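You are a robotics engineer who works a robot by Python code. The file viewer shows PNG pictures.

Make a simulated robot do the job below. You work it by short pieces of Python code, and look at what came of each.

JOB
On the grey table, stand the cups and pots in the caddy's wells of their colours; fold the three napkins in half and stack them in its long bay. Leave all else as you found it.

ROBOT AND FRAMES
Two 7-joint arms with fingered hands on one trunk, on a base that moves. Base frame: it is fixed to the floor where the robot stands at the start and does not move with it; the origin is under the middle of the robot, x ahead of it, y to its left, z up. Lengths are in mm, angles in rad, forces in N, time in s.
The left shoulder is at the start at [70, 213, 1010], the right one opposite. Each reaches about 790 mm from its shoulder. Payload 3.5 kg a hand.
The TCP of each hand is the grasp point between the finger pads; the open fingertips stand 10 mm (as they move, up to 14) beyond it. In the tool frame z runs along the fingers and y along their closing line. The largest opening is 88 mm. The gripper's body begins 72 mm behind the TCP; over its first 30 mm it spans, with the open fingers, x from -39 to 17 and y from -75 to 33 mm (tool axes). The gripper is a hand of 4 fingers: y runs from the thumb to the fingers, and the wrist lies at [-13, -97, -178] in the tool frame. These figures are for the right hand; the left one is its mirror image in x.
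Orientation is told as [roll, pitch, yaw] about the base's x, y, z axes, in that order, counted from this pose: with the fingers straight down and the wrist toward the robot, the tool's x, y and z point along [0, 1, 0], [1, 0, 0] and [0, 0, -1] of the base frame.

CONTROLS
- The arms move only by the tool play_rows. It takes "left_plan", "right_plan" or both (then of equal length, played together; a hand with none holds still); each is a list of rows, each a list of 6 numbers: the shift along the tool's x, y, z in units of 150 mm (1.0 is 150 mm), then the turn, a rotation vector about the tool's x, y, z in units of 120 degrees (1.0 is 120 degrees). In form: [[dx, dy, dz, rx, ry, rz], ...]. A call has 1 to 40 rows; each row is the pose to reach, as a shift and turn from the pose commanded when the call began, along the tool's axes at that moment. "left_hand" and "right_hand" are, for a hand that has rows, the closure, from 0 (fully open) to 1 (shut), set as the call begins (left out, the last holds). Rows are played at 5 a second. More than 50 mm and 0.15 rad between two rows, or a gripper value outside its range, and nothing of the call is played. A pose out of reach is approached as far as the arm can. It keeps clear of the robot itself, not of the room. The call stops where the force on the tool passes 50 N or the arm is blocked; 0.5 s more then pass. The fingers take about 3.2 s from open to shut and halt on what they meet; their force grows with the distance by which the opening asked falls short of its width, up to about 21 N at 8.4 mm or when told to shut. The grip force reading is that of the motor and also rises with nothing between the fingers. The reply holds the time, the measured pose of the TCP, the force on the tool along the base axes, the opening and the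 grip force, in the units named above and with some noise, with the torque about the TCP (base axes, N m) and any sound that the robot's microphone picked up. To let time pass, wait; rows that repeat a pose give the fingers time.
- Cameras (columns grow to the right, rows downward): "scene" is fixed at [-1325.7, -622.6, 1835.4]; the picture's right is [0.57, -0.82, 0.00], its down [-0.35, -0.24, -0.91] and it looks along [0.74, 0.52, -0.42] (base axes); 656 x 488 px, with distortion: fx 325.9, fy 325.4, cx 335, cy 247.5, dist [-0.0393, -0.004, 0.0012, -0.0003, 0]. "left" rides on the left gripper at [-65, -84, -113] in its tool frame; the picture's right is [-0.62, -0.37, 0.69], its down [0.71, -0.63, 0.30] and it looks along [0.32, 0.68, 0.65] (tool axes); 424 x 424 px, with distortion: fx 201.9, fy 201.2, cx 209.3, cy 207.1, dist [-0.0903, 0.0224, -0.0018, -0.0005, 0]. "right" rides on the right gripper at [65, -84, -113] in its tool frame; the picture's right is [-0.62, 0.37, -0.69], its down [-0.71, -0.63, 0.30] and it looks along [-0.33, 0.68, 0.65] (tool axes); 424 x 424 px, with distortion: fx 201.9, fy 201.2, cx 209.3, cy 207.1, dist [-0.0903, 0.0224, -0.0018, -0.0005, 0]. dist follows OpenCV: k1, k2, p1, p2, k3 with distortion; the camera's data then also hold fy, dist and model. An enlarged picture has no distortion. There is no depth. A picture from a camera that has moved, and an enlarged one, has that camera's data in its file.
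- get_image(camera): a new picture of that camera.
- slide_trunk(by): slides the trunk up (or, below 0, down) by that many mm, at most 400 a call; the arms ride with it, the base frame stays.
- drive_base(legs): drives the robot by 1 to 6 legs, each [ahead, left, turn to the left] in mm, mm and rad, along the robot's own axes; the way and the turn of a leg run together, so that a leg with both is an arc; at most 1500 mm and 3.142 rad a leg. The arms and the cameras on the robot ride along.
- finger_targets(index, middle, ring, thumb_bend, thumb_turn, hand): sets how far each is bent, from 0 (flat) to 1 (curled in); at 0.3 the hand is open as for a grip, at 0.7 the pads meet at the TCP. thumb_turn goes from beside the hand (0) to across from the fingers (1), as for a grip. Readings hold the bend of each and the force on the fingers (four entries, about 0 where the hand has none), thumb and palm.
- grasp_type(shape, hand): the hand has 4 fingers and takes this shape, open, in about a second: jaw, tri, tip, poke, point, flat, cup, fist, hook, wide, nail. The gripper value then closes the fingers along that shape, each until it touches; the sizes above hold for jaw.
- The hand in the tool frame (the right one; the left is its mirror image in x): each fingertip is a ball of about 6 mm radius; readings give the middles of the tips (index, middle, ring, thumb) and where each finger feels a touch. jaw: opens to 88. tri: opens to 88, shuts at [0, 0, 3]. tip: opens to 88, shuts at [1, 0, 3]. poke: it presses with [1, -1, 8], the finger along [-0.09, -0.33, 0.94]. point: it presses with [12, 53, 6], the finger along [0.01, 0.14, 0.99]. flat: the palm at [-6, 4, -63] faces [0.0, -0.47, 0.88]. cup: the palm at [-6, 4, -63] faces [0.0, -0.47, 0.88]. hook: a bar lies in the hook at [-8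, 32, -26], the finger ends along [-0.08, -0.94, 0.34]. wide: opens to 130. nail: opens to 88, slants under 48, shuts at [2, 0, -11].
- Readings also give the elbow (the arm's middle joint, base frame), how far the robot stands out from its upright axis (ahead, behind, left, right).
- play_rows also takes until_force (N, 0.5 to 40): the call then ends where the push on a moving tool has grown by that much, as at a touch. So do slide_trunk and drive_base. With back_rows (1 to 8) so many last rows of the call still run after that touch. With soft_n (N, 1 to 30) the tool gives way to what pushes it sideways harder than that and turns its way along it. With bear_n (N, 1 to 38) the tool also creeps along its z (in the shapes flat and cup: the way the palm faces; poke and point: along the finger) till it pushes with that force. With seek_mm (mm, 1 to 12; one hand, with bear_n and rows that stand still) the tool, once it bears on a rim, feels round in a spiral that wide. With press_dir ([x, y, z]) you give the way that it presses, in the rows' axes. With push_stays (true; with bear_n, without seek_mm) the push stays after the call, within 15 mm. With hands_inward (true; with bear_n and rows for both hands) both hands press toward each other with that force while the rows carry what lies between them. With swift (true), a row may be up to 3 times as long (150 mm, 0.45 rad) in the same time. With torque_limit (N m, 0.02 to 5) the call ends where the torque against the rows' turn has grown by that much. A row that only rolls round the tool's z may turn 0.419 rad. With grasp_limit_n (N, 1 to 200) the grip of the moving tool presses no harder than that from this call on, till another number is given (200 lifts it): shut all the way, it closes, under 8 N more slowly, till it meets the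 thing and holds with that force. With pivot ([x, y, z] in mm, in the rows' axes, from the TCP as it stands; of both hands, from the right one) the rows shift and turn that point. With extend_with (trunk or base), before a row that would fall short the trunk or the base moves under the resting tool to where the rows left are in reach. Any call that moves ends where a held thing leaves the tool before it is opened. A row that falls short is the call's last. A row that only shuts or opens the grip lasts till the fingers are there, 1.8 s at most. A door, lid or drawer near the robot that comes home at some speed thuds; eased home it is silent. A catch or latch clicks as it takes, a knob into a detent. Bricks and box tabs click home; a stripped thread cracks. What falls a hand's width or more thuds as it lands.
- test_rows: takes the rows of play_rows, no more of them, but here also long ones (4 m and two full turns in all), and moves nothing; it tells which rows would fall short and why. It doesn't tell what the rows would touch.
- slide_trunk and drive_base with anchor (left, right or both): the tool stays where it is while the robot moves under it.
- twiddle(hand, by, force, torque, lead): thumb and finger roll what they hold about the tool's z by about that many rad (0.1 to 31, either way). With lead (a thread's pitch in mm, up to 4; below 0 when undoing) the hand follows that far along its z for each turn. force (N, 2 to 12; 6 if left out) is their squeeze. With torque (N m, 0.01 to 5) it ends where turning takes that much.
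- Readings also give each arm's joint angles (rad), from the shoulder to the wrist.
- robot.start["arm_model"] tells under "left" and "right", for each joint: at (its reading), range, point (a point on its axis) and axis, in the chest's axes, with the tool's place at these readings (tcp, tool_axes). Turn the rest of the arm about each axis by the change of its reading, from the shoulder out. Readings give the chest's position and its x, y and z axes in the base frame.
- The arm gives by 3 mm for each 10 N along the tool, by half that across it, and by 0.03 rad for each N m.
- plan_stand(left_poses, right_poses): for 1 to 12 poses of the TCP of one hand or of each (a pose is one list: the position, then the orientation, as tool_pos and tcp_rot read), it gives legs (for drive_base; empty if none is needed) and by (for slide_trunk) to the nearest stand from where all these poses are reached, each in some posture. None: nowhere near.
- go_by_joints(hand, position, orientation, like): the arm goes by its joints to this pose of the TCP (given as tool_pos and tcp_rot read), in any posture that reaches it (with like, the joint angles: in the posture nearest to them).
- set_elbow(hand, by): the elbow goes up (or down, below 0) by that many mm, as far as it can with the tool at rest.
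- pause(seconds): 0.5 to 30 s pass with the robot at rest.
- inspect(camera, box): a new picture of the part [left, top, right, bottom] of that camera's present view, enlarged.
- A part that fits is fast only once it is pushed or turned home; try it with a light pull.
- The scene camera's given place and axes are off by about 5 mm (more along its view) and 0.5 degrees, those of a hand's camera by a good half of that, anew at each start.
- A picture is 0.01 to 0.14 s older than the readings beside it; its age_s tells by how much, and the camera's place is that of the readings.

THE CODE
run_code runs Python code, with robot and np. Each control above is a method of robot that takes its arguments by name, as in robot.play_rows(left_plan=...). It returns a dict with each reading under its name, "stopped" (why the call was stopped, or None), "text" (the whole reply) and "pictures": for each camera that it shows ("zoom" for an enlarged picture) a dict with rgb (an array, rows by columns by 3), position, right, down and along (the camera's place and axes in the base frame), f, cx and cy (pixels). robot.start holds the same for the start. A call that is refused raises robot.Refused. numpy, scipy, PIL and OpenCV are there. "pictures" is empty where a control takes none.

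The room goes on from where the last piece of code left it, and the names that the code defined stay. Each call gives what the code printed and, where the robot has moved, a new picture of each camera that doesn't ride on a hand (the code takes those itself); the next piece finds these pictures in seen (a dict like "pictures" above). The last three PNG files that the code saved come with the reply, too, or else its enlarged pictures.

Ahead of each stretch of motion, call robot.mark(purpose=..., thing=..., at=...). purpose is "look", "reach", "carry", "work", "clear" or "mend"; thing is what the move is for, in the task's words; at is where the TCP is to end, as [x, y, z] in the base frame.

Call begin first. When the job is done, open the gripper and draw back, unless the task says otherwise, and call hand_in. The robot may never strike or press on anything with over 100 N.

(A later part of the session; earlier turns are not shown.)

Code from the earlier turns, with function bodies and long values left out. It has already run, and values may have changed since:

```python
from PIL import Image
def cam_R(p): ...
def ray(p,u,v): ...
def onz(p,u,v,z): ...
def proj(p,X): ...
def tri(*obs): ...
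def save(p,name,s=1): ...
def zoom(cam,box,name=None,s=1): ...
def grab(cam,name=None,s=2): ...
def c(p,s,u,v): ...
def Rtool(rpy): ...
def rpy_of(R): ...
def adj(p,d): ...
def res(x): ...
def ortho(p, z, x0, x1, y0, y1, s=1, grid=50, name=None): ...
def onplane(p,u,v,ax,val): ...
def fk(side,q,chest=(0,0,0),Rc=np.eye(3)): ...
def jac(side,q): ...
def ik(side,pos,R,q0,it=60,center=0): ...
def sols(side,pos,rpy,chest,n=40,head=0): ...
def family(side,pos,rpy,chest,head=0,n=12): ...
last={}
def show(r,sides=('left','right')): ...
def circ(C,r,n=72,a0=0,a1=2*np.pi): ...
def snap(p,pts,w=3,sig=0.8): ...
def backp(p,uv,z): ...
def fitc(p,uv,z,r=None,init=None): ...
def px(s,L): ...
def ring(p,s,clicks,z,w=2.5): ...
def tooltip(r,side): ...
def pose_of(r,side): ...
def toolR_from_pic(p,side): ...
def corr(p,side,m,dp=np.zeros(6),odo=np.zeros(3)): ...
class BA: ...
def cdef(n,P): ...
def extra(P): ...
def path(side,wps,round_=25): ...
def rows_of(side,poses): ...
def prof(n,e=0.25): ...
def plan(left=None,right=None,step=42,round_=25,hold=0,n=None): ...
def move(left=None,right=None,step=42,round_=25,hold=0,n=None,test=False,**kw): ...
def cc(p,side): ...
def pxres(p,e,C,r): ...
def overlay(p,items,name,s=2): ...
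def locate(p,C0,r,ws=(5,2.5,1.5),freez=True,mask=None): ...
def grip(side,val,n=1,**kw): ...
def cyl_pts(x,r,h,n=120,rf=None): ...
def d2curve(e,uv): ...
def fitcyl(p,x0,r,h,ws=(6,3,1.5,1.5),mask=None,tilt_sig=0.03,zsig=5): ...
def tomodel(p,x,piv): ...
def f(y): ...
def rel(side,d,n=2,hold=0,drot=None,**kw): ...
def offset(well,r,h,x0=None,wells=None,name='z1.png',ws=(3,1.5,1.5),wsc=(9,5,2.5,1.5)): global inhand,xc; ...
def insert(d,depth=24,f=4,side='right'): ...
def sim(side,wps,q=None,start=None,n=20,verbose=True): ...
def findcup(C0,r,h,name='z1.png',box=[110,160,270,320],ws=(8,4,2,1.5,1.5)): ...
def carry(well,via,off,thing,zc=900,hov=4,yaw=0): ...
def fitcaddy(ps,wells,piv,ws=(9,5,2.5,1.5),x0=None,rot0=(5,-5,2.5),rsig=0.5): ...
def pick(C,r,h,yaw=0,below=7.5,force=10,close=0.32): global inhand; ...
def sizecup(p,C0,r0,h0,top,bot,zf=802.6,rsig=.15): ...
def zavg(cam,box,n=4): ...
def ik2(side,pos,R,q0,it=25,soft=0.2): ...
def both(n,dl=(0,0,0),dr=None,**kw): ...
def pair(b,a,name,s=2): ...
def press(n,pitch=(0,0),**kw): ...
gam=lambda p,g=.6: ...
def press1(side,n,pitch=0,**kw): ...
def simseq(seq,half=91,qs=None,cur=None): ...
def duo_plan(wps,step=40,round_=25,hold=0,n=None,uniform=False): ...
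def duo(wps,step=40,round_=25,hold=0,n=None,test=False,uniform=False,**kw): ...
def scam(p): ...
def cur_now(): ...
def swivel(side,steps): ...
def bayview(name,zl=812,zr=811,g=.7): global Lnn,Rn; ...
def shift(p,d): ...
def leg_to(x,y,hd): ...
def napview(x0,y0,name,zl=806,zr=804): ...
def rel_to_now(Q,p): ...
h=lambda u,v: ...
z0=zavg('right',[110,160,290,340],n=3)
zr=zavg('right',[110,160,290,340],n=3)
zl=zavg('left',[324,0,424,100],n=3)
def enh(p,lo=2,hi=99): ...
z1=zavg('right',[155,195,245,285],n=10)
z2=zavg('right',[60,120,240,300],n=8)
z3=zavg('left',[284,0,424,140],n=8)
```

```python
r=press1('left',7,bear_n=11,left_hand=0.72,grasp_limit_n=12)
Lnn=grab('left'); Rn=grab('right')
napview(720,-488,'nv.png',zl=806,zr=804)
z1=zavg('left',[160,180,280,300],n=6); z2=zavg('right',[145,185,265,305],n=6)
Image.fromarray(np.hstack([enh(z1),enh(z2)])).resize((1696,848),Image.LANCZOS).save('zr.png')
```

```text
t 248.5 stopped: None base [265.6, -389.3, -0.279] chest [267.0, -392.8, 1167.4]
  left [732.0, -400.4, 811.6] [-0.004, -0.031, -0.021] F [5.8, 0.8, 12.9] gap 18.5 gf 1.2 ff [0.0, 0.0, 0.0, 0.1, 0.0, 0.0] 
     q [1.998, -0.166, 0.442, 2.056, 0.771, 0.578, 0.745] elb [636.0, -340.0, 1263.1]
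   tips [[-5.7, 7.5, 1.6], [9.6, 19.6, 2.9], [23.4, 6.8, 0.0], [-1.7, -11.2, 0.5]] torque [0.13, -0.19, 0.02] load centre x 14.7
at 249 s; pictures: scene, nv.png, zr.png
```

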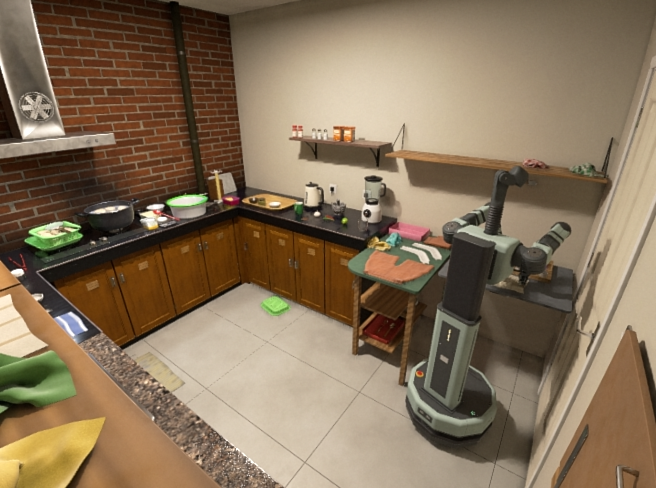

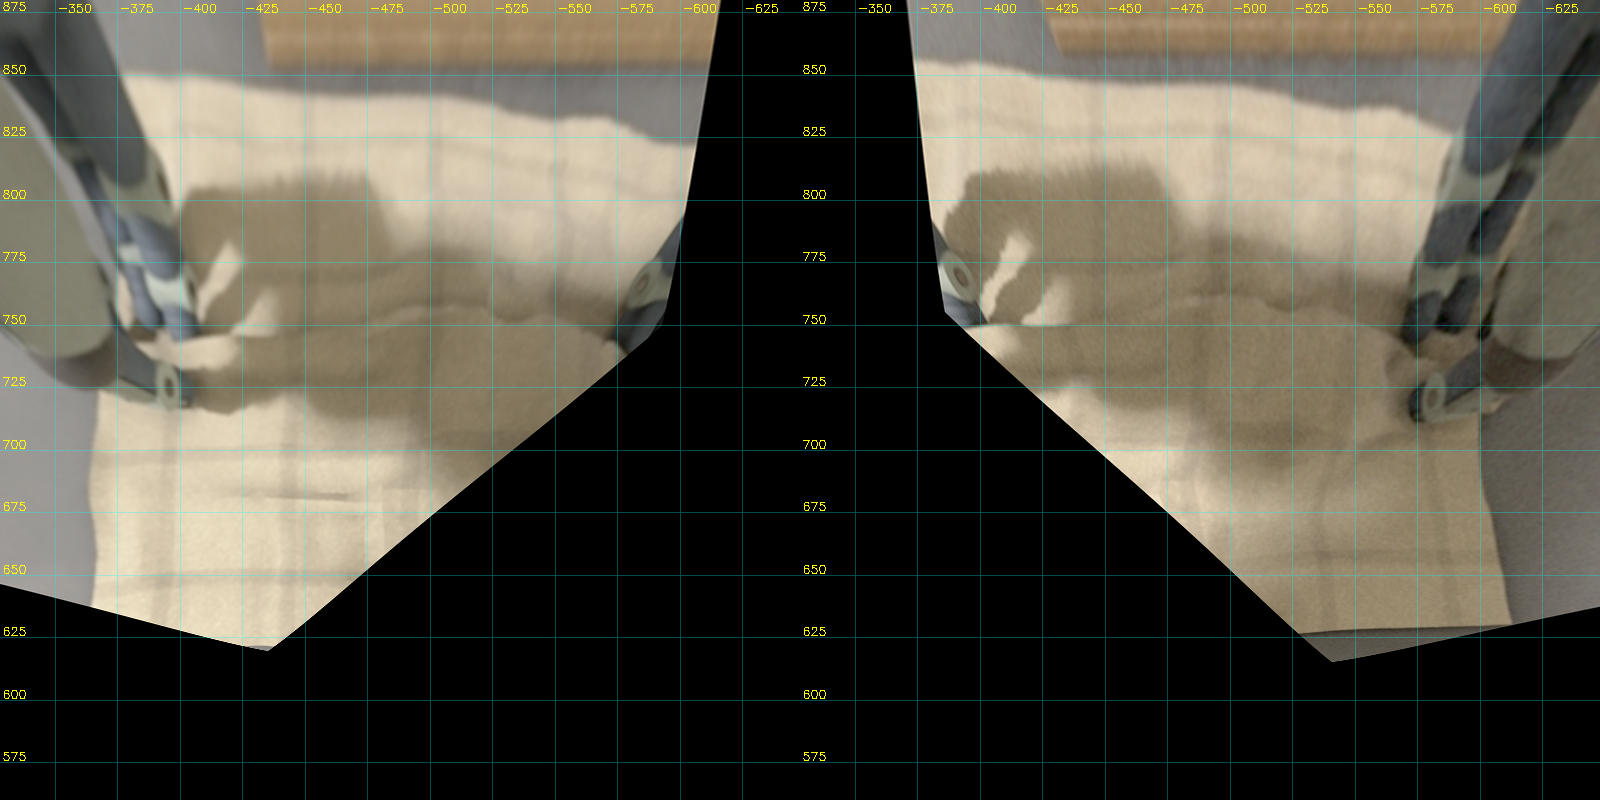

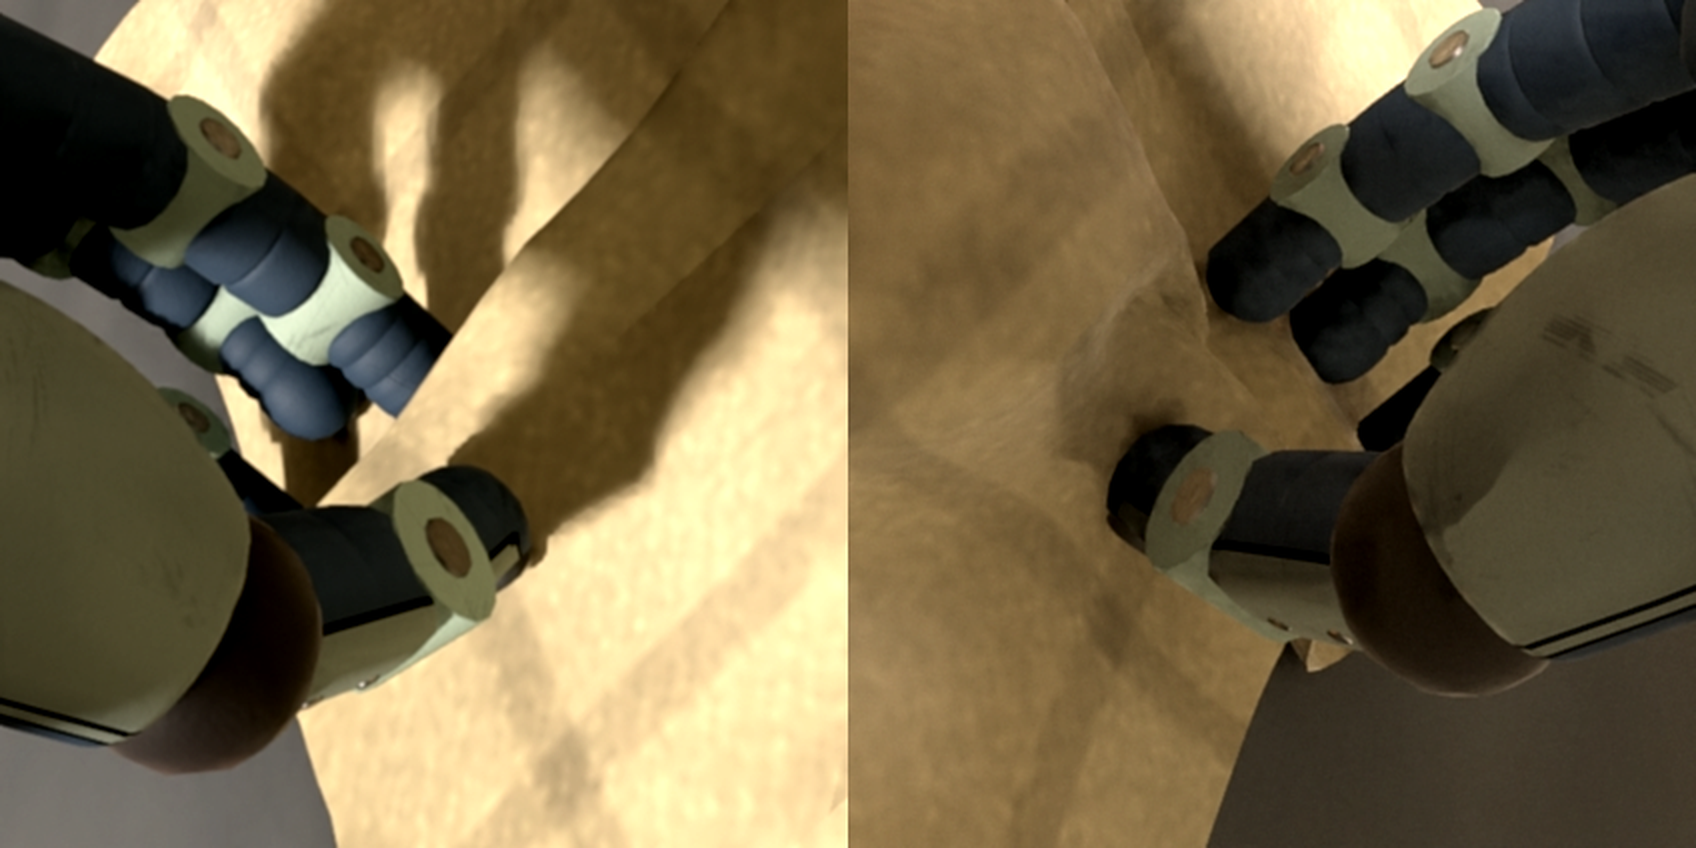

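```python
r=press1('left',6,bear_n=9,left_hand=1.0,grasp_limit_n=12)
Lnn=grab('left'); Rn=grab('right')
napview(720,-488,'nv.png',zl=806,zr=804)
z1=zavg('left',[160,180,280,300],n=6); z2=zavg('right',[145,185,265,305],n=6)
Image.fromarray(np.hstack([enh(z1),enh(z2)])).resize((1696,848),Image.LANCZOS).save('zr.png')
```

```text
t 250.4 stopped: None base [265.5, -389.3, -0.279] chest [267.0, -392.6, 1167.4]
  left [730.6, -399.4, 812.5] [-0.007, -0.026, -0.019] F [4.6, 0.7, 9.8] gap 6.5 gf 12.2 ff [0.1, 0.0, 0.0, 0.0, 0.1, 0.0] 
     q [2.002, -0.161, 0.442, 2.063, 0.766, 0.578, 0.745] elb [636.0, -338.2, 1265.0]
   tips [[-6.3, 5.1, 2.7], [8.9, 5.8, 0.4], [23.4, 2.0, 0.0], [-0.8, -6.1, -0.2]] torque [-0.02, -0.12, 0.07] load centre x 12.2
at 251 s; pictures: scene, nv.png, zr.png
```

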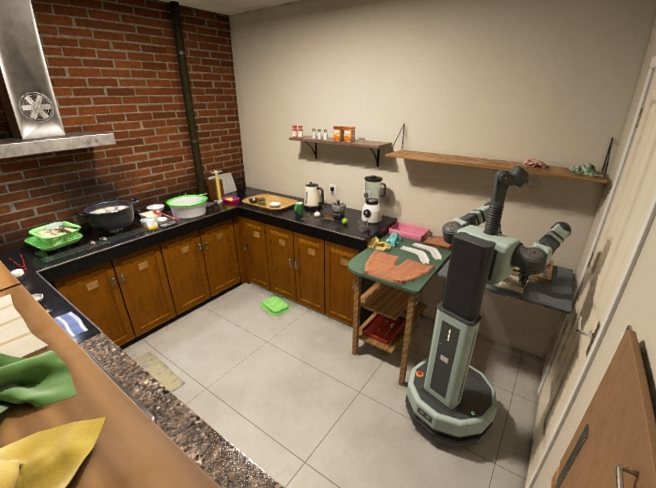

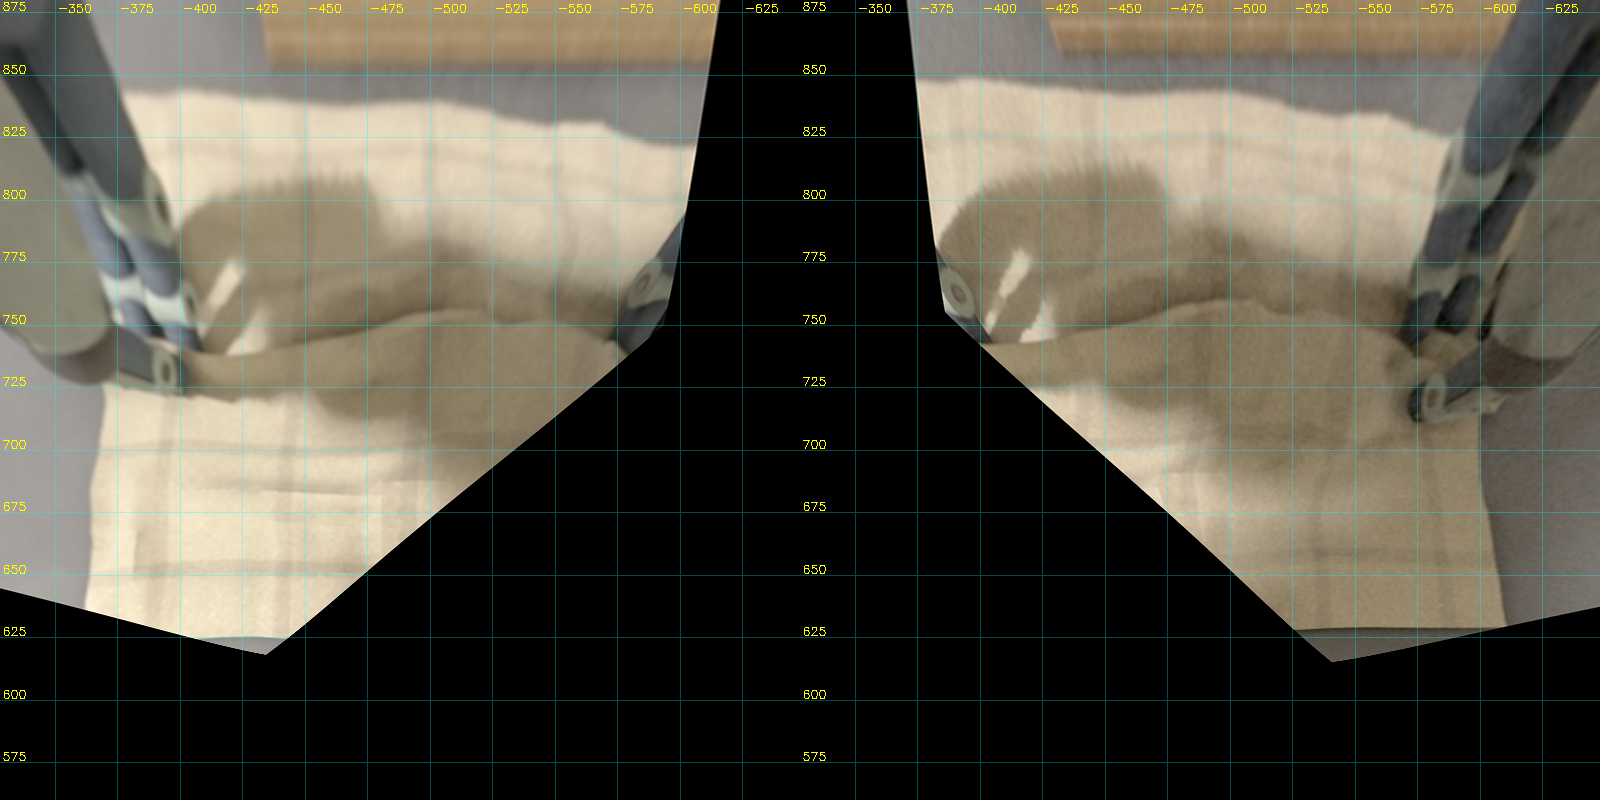

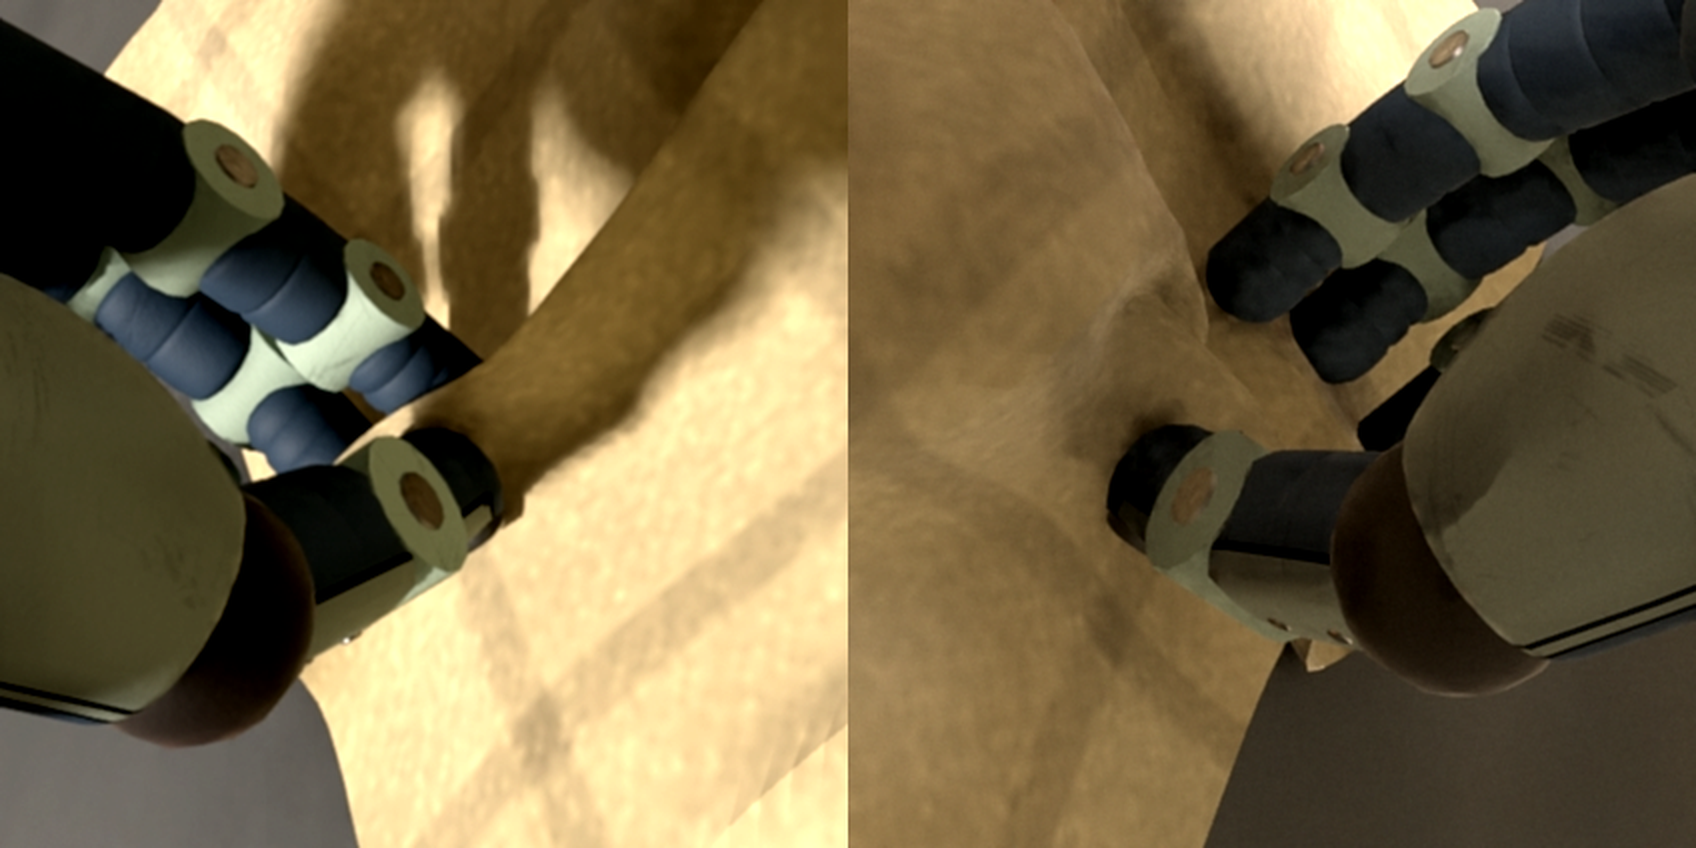

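```python
move(right=[((731,-576,840),(0,-0.012,-0.02))],n=4)
Lnn=grab('left'); Rn=grab('right')
napview(720,-488,'nv.png',zl=806,zr=804)
z1=zavg('left',[284,0,424,140],n=6); z2=zavg('right',[110,170,260,320],n=6)
Image.fromarray(np.hstack([enh(z1),enh(z2)])).resize((1696,848),Image.LANCZOS).save('zr.png')
print(last['right_fingertips'])
```

```text
t 252.2 stopped: stopped in row 4 (right hand): the held thing left the tool; the commanded pose is now the measured one base [265.5, -389.3, -0.279] chest [267.3, -393.5, 1166.9]
  right [727.1, -577.1, 831.8] [-0.002, -0.002, -0.019] F [-0.2, -0.2, 0.1] gap 27.4 gf 0.1 ff [0.0, 0.0, 0.1, 0.0, 0.0, 0.0] 
     q [1.997, 0.056, 0.559, 1.897, 0.44, 0.496, -0.155] elb [540.9, -692.9, 1266.8]
[[5.3, 19.7, 3.7], [-10.3, 18.7, 3.9], [-22.9, 20.4, 0.2], [-0.1, -19.4, 2.1]]
at 252 s; pictures: scene, nv.png, zr.png
```

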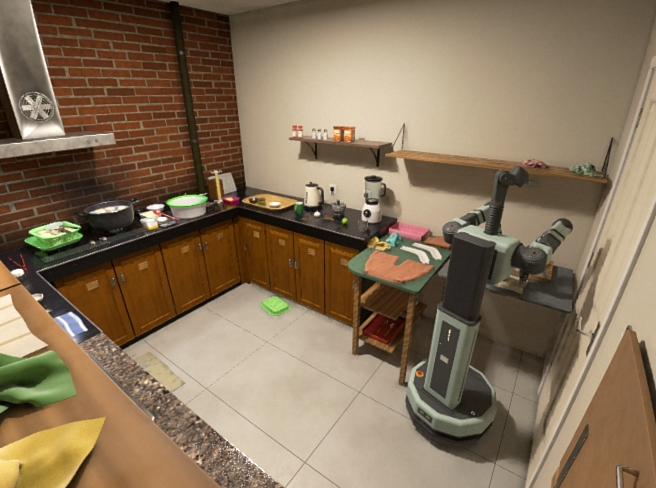

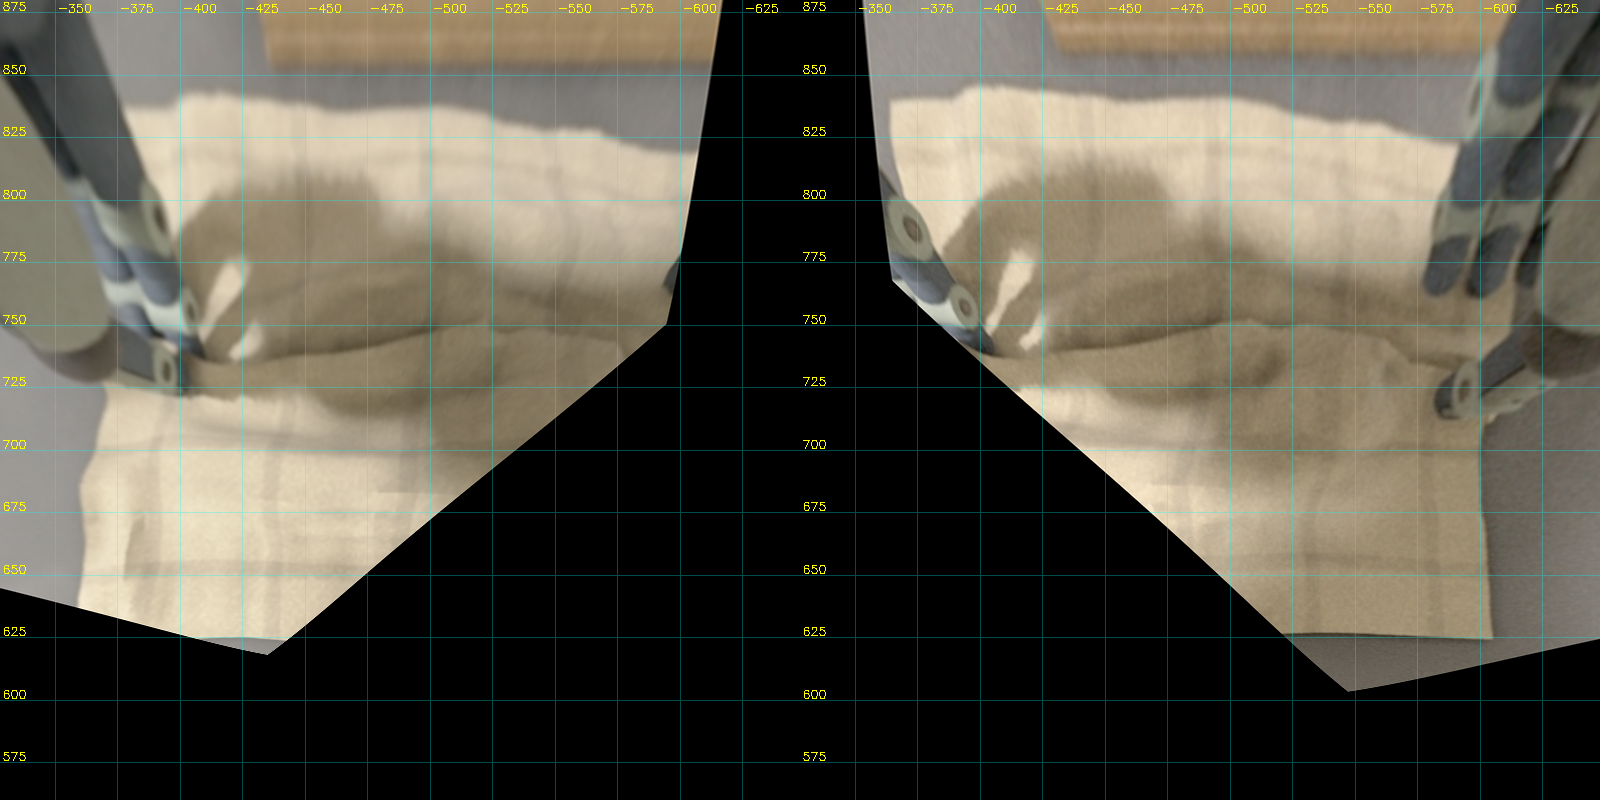

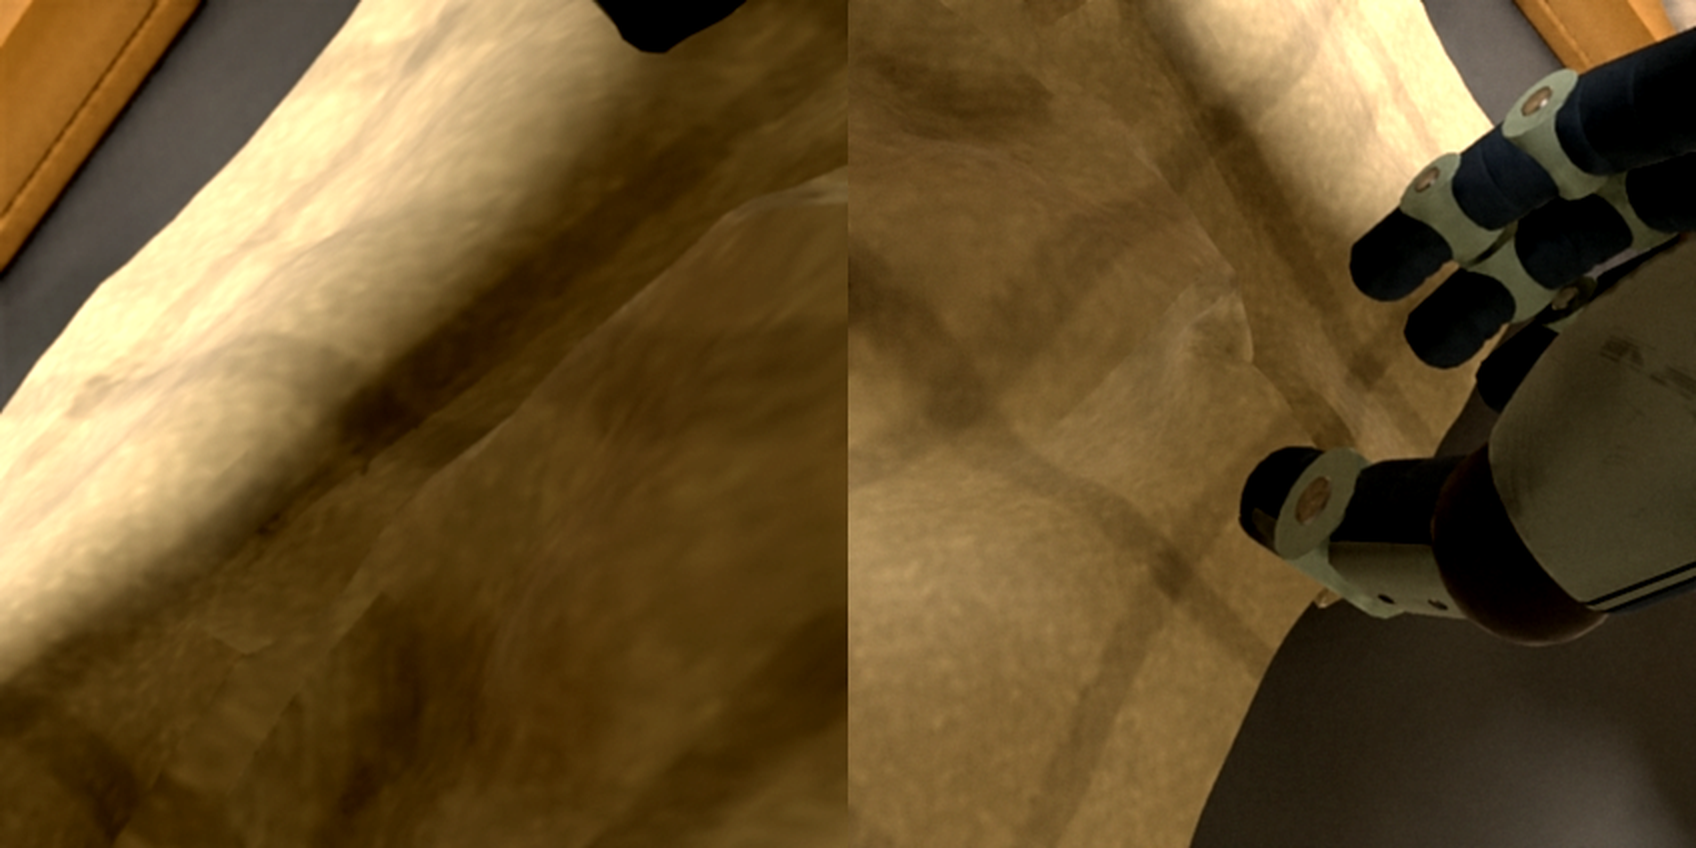

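```python
robot.mark(purpose='mend',thing='cream napkin (smooth the pleat)',at=[727,-576,812])
move(right=[((727.5,-576,817),(0,-0.008,-0.02))],n=5,right_hand=0.52)
r=press1('right',5,bear_n=6)
Lnn=grab('left'); Rn=grab('right')
napview(720,-488,'nv.png',zl=806,zr=804)
```

```text
t 253.7 stopped: None base [265.5, -389.3, -0.279] chest [267.4, -393.5, 1167.1]
  right [727.5, -576.6, 817.2] [0.002, -0.007, -0.019] F [0.0, -0.4, 0.6] gap 40.6 gf 0.1 ff [0.0, 0.1, 0.0, 0.0, 0.1, 0.1] 
     q [1.953, 0.047, 0.541, 1.873, 0.415, 0.527, -0.171] elb [545.9, -691.9, 1253.9]
t 254.9 stopped: None base [265.5, -389.3, -0.279] chest [266.8, -393.3, 1167.2]
  right [728.1, -575.8, 811.0] [0.002, -0.014, -0.019] F [-0.4, -0.4, 6.0] gap 41.0 gf 0.0 ff [0.0, 0.1, 0.0, 0.0, 0.0, 0.1] 
     q [1.93, 0.04, 0.536, 1.857, 0.407, 0.541, -0.175] elb [548.0, -691.1, 1247.8]
   tips [[5.2, 27.0, 1.9], [-10.2, 27.6, 3.7], [-23.0, 26.7, 0.5], [-0.2, -28.2, 1.7]] torque [0.0, -0.01, 0.01] load centre x 1.7
at 255 s; pictures: scene, nv.png
```

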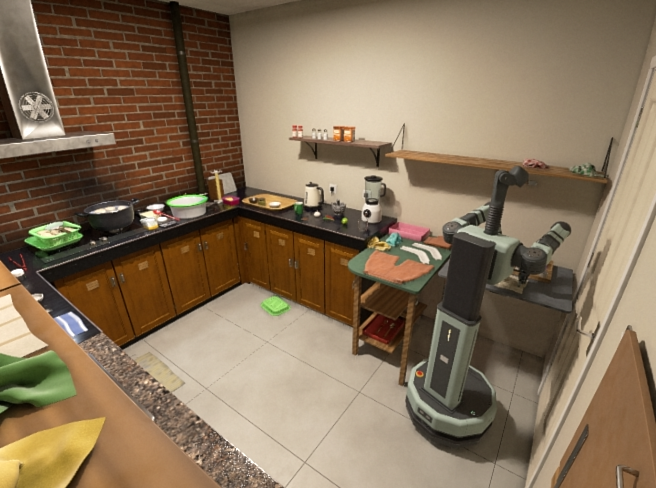

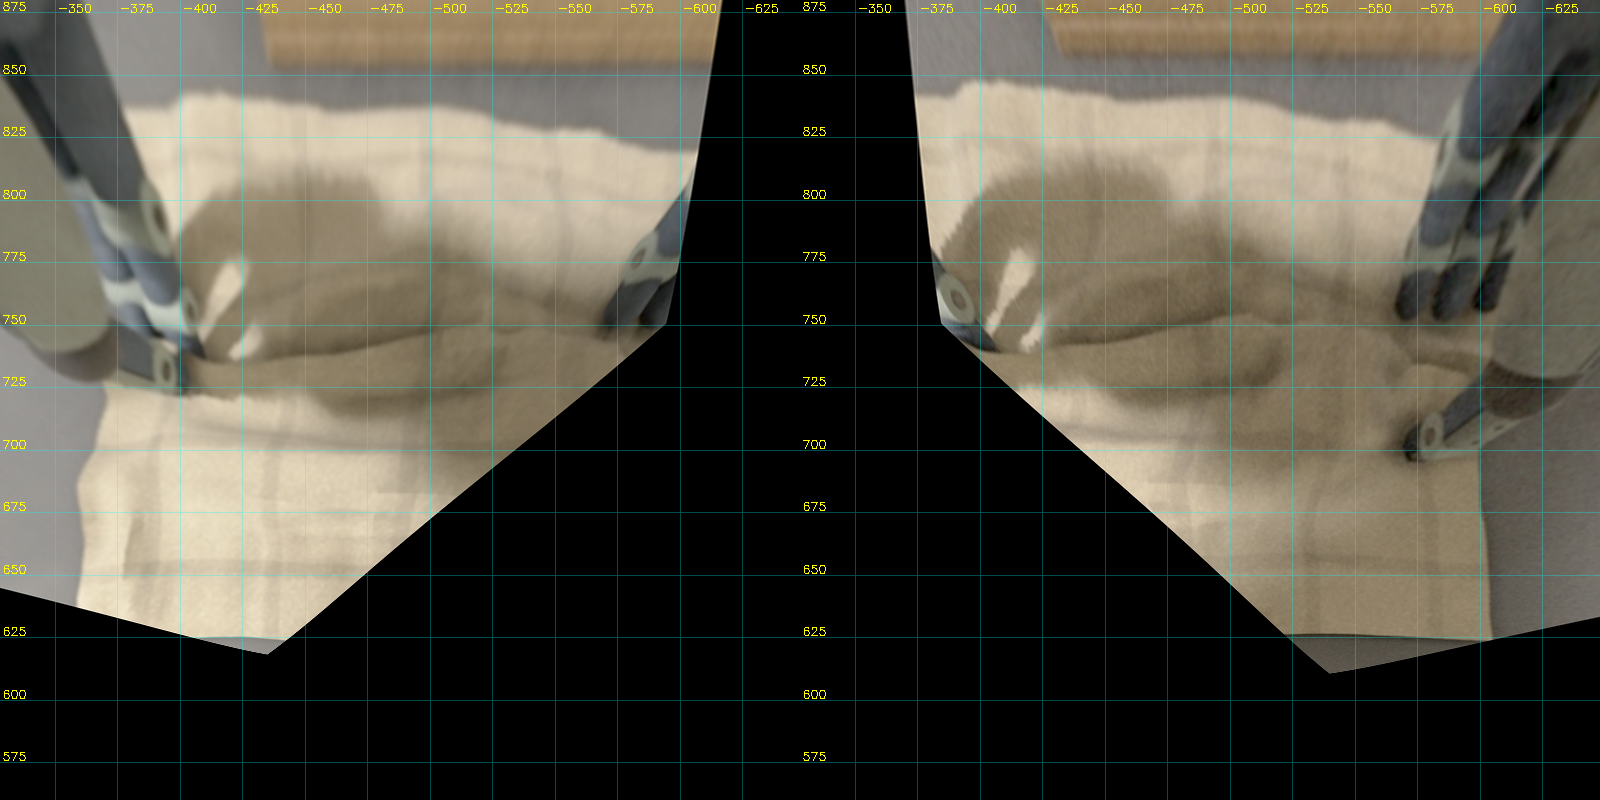

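```python
r=press1('right',8,bear_n=6,right_hand=0.0)
Lnn=grab('left'); Rn=grab('right')
napview(720,-488,'nv.png',zl=806,zr=804)
z1=zavg('left',[284,0,424,140],n=6); z2=zavg('right',[110,170,260,320],n=6)
Image.fromarray(np.hstack([enh(z1),enh(z2)])).resize((1696,848),Image.LANCZOS).save('zr.png')
```

```text
t 257.7 stopped: None base [265.5, -389.3, -0.279] chest [267.2, -393.2, 1167.1]
  right [730.7, -576.0, 809.8] [0.0, -0.024, -0.019] F [3.6, 0.4, 7.0] gap 82.8 gf 0.0 ff [0.0, 0.0, 0.0, 0.1, 0.0, 0.1] 
     q [1.927, 0.04, 0.531, 1.852, 0.4, 0.553, -0.18] elb [549.1, -691.2, 1247.0]
   tips [[4.6, 48.7, 2.6], [-9.4, 49.5, 3.2], [-23.9, 50.8, -0.1], [0.1, -49.2, 1.9]] torque [-0.05, -0.21, 0.09] load centre x 30.0
at 258 s; pictures: scene, nv.png, zr.png
```

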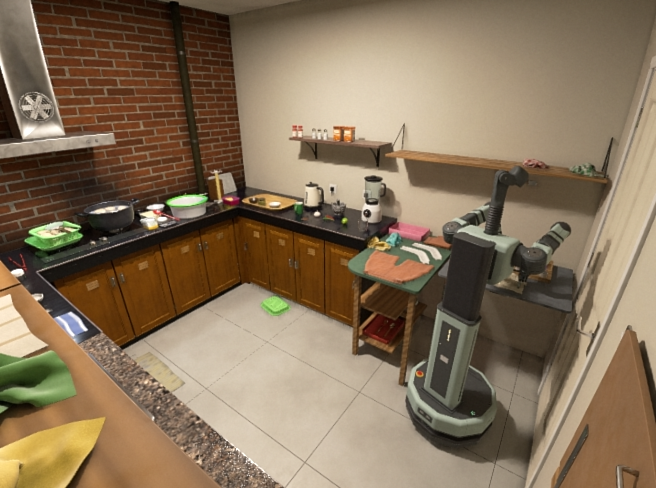

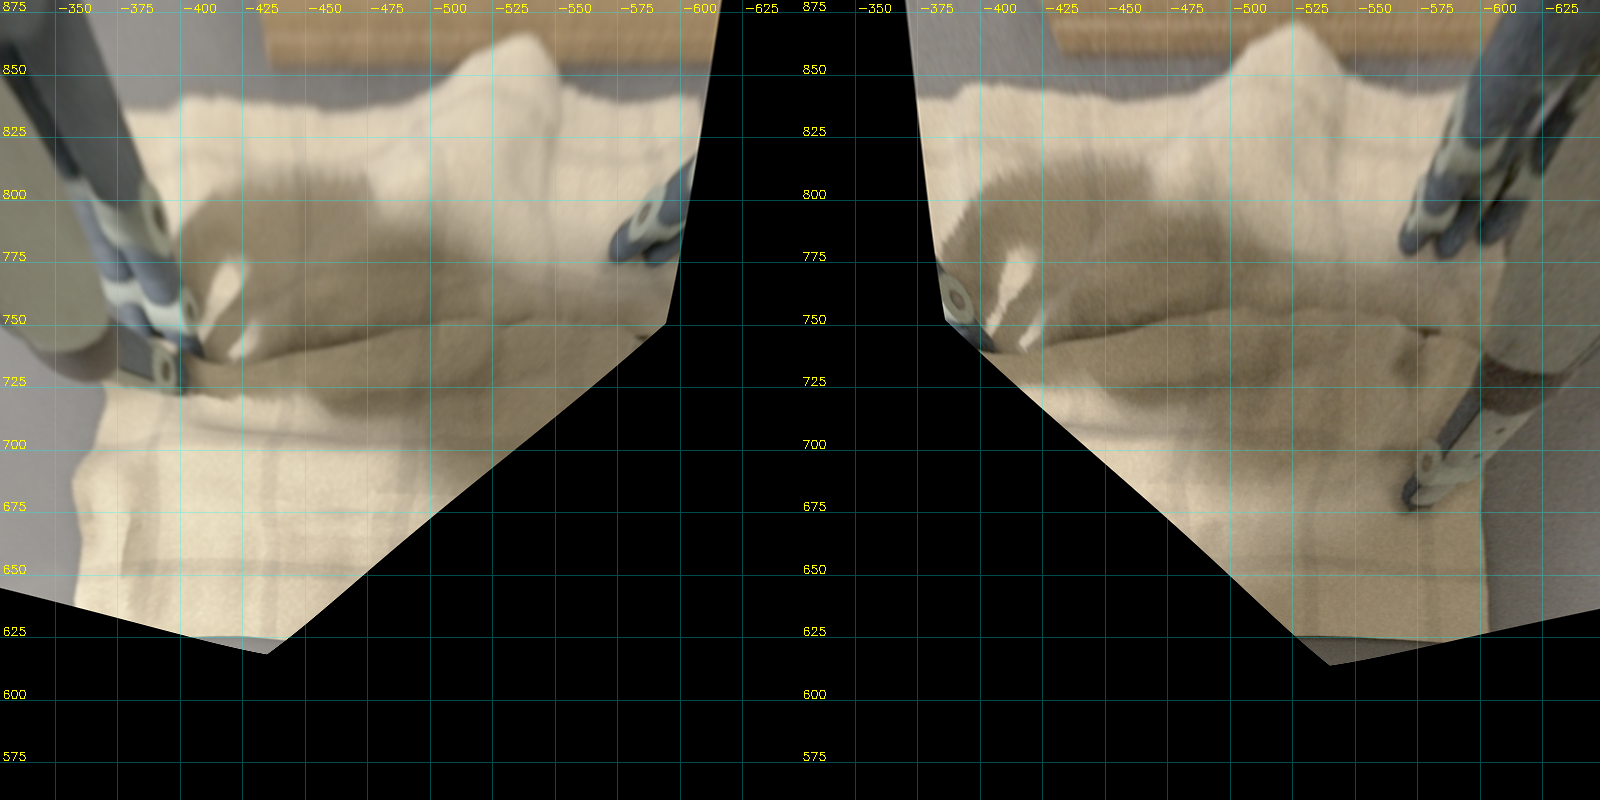

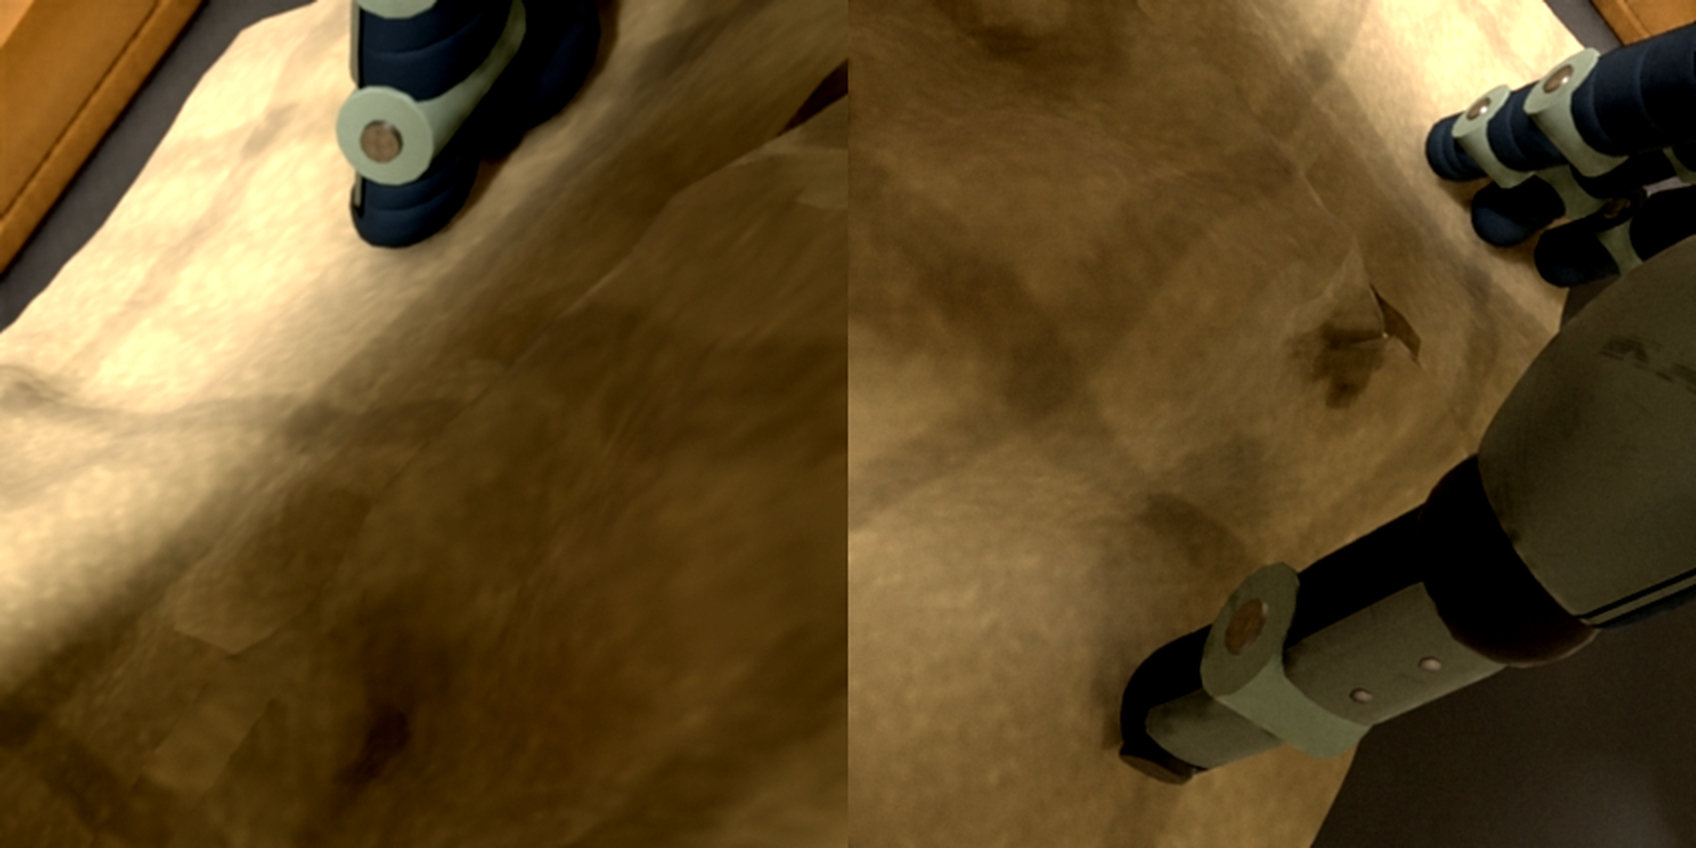

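```python
zl_,zr_=cc(z1,'left'),cc(z2,'right')
print('crest',tri(c(zl_,2,778,135),c(zr_,2,1370-848,285)))
print('plaid far',tri(c(zl_,2,315,415),c(zr_,2,1320-848,65)))
for z in (804,812,820,828): print(z,onz(*c(zr_,2,1370-848,285),z),onz(*c(zl_,2,778,135),z), onz(*c(zr_,2,1320-848,65),z),onz(*c(zl_,2,315,415),z))
z4=zavg('right',[170,190,240,260],n=12)
Image.fromarray(enh(z4)).resize((848,848),Image.LANCZOS).save('zr.png')
pair(gam(Lnn),gam(Rn),'pair.png')
```

```text
crest (array([ 726.21, -558.92,  828.39]), [0.3, 0.3])
plaid far (array([ 755.94, -540.1 ,  819.22]), [0.5, 0.5])
804 [ 748.79 -571.85  804.  ] [ 746.69 -583.62  804.  ] [ 773.83 -544.69  804.  ] [ 771.38 -551.15  804.  ]
812 [ 741.51 -567.65  812.  ] [ 739.85 -575.45  812.  ] [ 764.83 -542.36  812.  ] [ 762.88 -545.17  812.  ]
820 [ 734.23 -563.45  820.  ] [ 733.01 -567.27  820.  ] [ 755.83 -540.03  820.  ] [ 754.37 -539.19  820.  ]
828 [ 726.95 -559.25  828.  ] [ 726.18 -559.1   828.  ] [ 746.82 -537.7   828.  ] [ 745.87 -533.2   828.  ]
at 258 s; pictures: zr.png, pair.png
```

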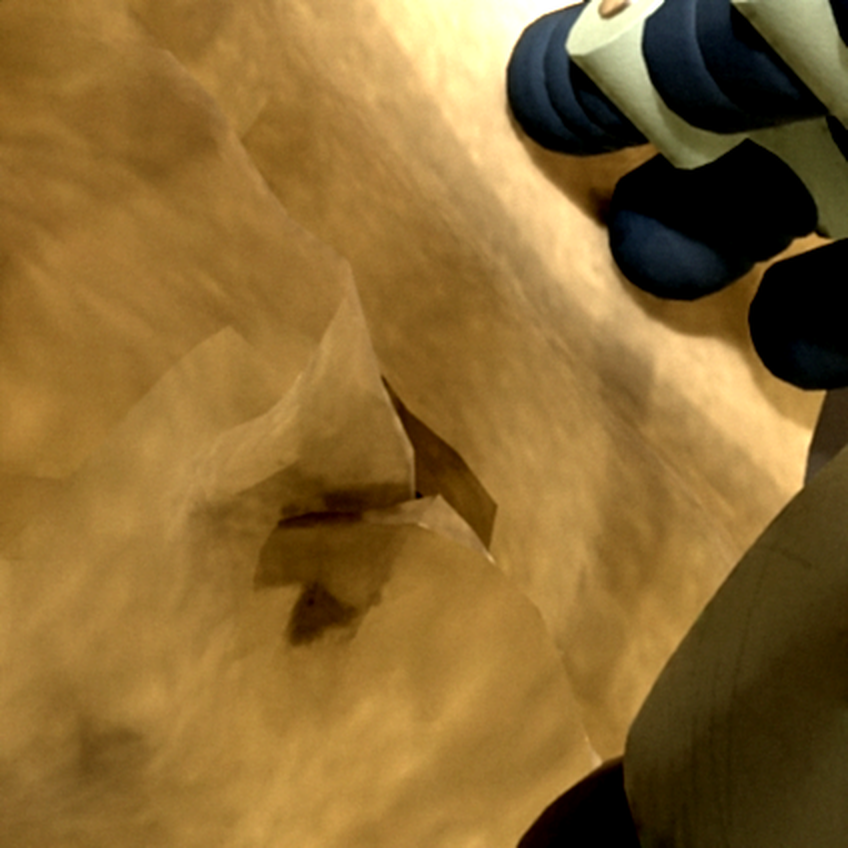

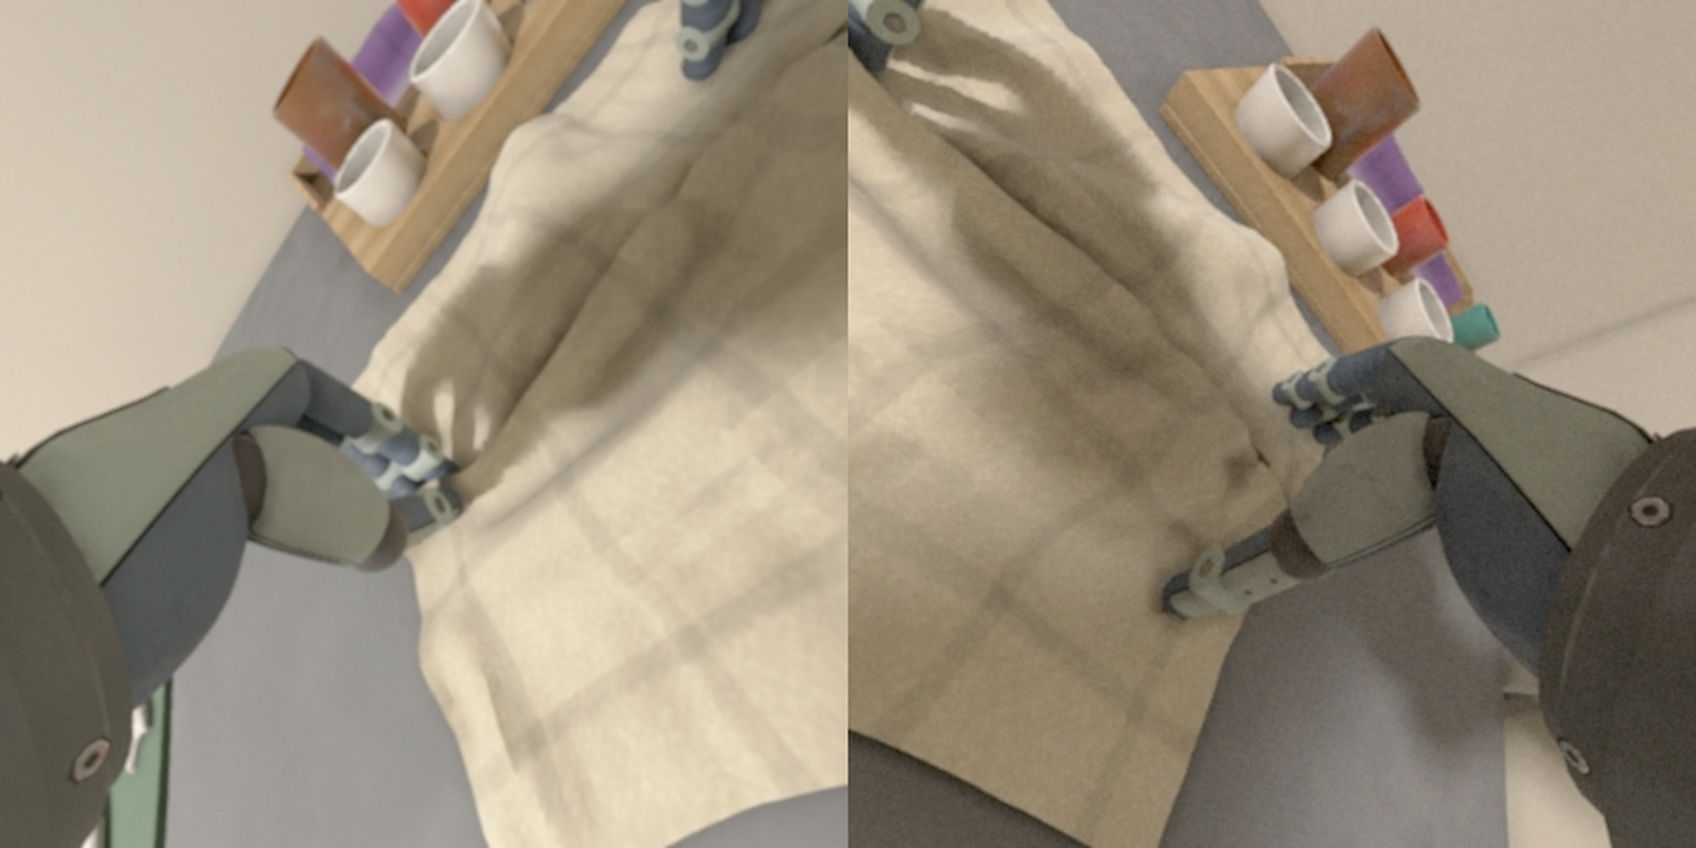

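```python
robot.mark(purpose='mend',thing='cream napkin (pinch its midline)',at=[733,-577,812])
move(right=[((730,-577,826),(0,-0.010,-0.02))],n=2)
move(right=[((733,-577,826),(0,-0.010,-0.02))],n=8,right_hand=0.55)
move(right=[((733,-577,817),(0,-0.010,-0.02))],n=2)
r=press1('right',5,bear_n=10)
Lnn=grab('left'); Rn=grab('right')
napview(720,-488,'nv.png',zl=806,zr=804)
z1=zavg('left',[284,0,424,140],n=6); z2=zavg('right',[130,180,260,310],n=6)
Image.fromarray(np.hstack([enh(z1),enh(z2)])).resize((1696,848),Image.LANCZOS).save('zr.png')
```

```text
t 259.1 stopped: None base [265.5, -389.3, -0.279] chest [267.4, -393.4, 1167.1]
  right [726.7, -577.3, 822.6] [-0.002, 0.007, -0.018] F [-0.1, -0.2, 0.1] gap 87.8 gf 0.1 ff [0.1, 0.1, 0.0, 0.0, 0.0, 0.1] 
     q [1.974, 0.047, 0.546, 1.876, 0.424, 0.496, -0.166] elb [544.2, -692.1, 1260.0]
t 261.1 stopped: None base [265.5, -389.3, -0.279] chest [267.4, -393.4, 1167.1]
  right [732.8, -576.8, 825.8] [0.005, -0.009, -0.027] F [-0.1, -0.1, 0.4] gap 39.6 gf 0.1 ff [0.0, 0.0, 0.1, 0.0, 0.1, 0.1] 
     q [1.974, 0.047, 0.548, 1.868, 0.422, 0.499, -0.159] elb [544.0, -692.0, 1261.1]
t 261.8 stopped: None base [265.5, -389.3, -0.279] chest [267.5, -393.4, 1167.1]
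  right [734.5, -576.8, 817.2] [-0.002, -0.014, -0.018] F [0.1, 0.1, 0.4] gap 39.6 gf 0.1 ff [0.0, 0.0, 0.1, 0.0, 0.0, 0.0] 
     q [1.948, 0.038, 0.538, 1.847, 0.408, 0.515, -0.176] elb [547.1, -690.0, 1253.1]
t 263.2 stopped: None base [265.5, -389.3, -0.279] chest [266.2, -393.1, 1167.2]
  right [733.7, -576.9, 811.0] [-0.002, -0.012, -0.019] F [-1.6, -1.0, 11.5] gap 40.6 gf 0.1 ff [0.0, 0.1, 0.0, 0.0, 0.0, 0.0] 
     q [1.929, 0.033, 0.531, 1.831, 0.4, 0.518, -0.182] elb [548.9, -689.0, 1247.1]
   tips [[4.8, 24.9, 2.8], [-9.4, 25.9, 2.5], [-22.4, 26.8, -0.2], [0.5, -26.9, 1.7]] torque [0.0, 0.22, -0.02] load centre x -19.1
at 263 s; pictures: scene, nv.png, zr.png
```

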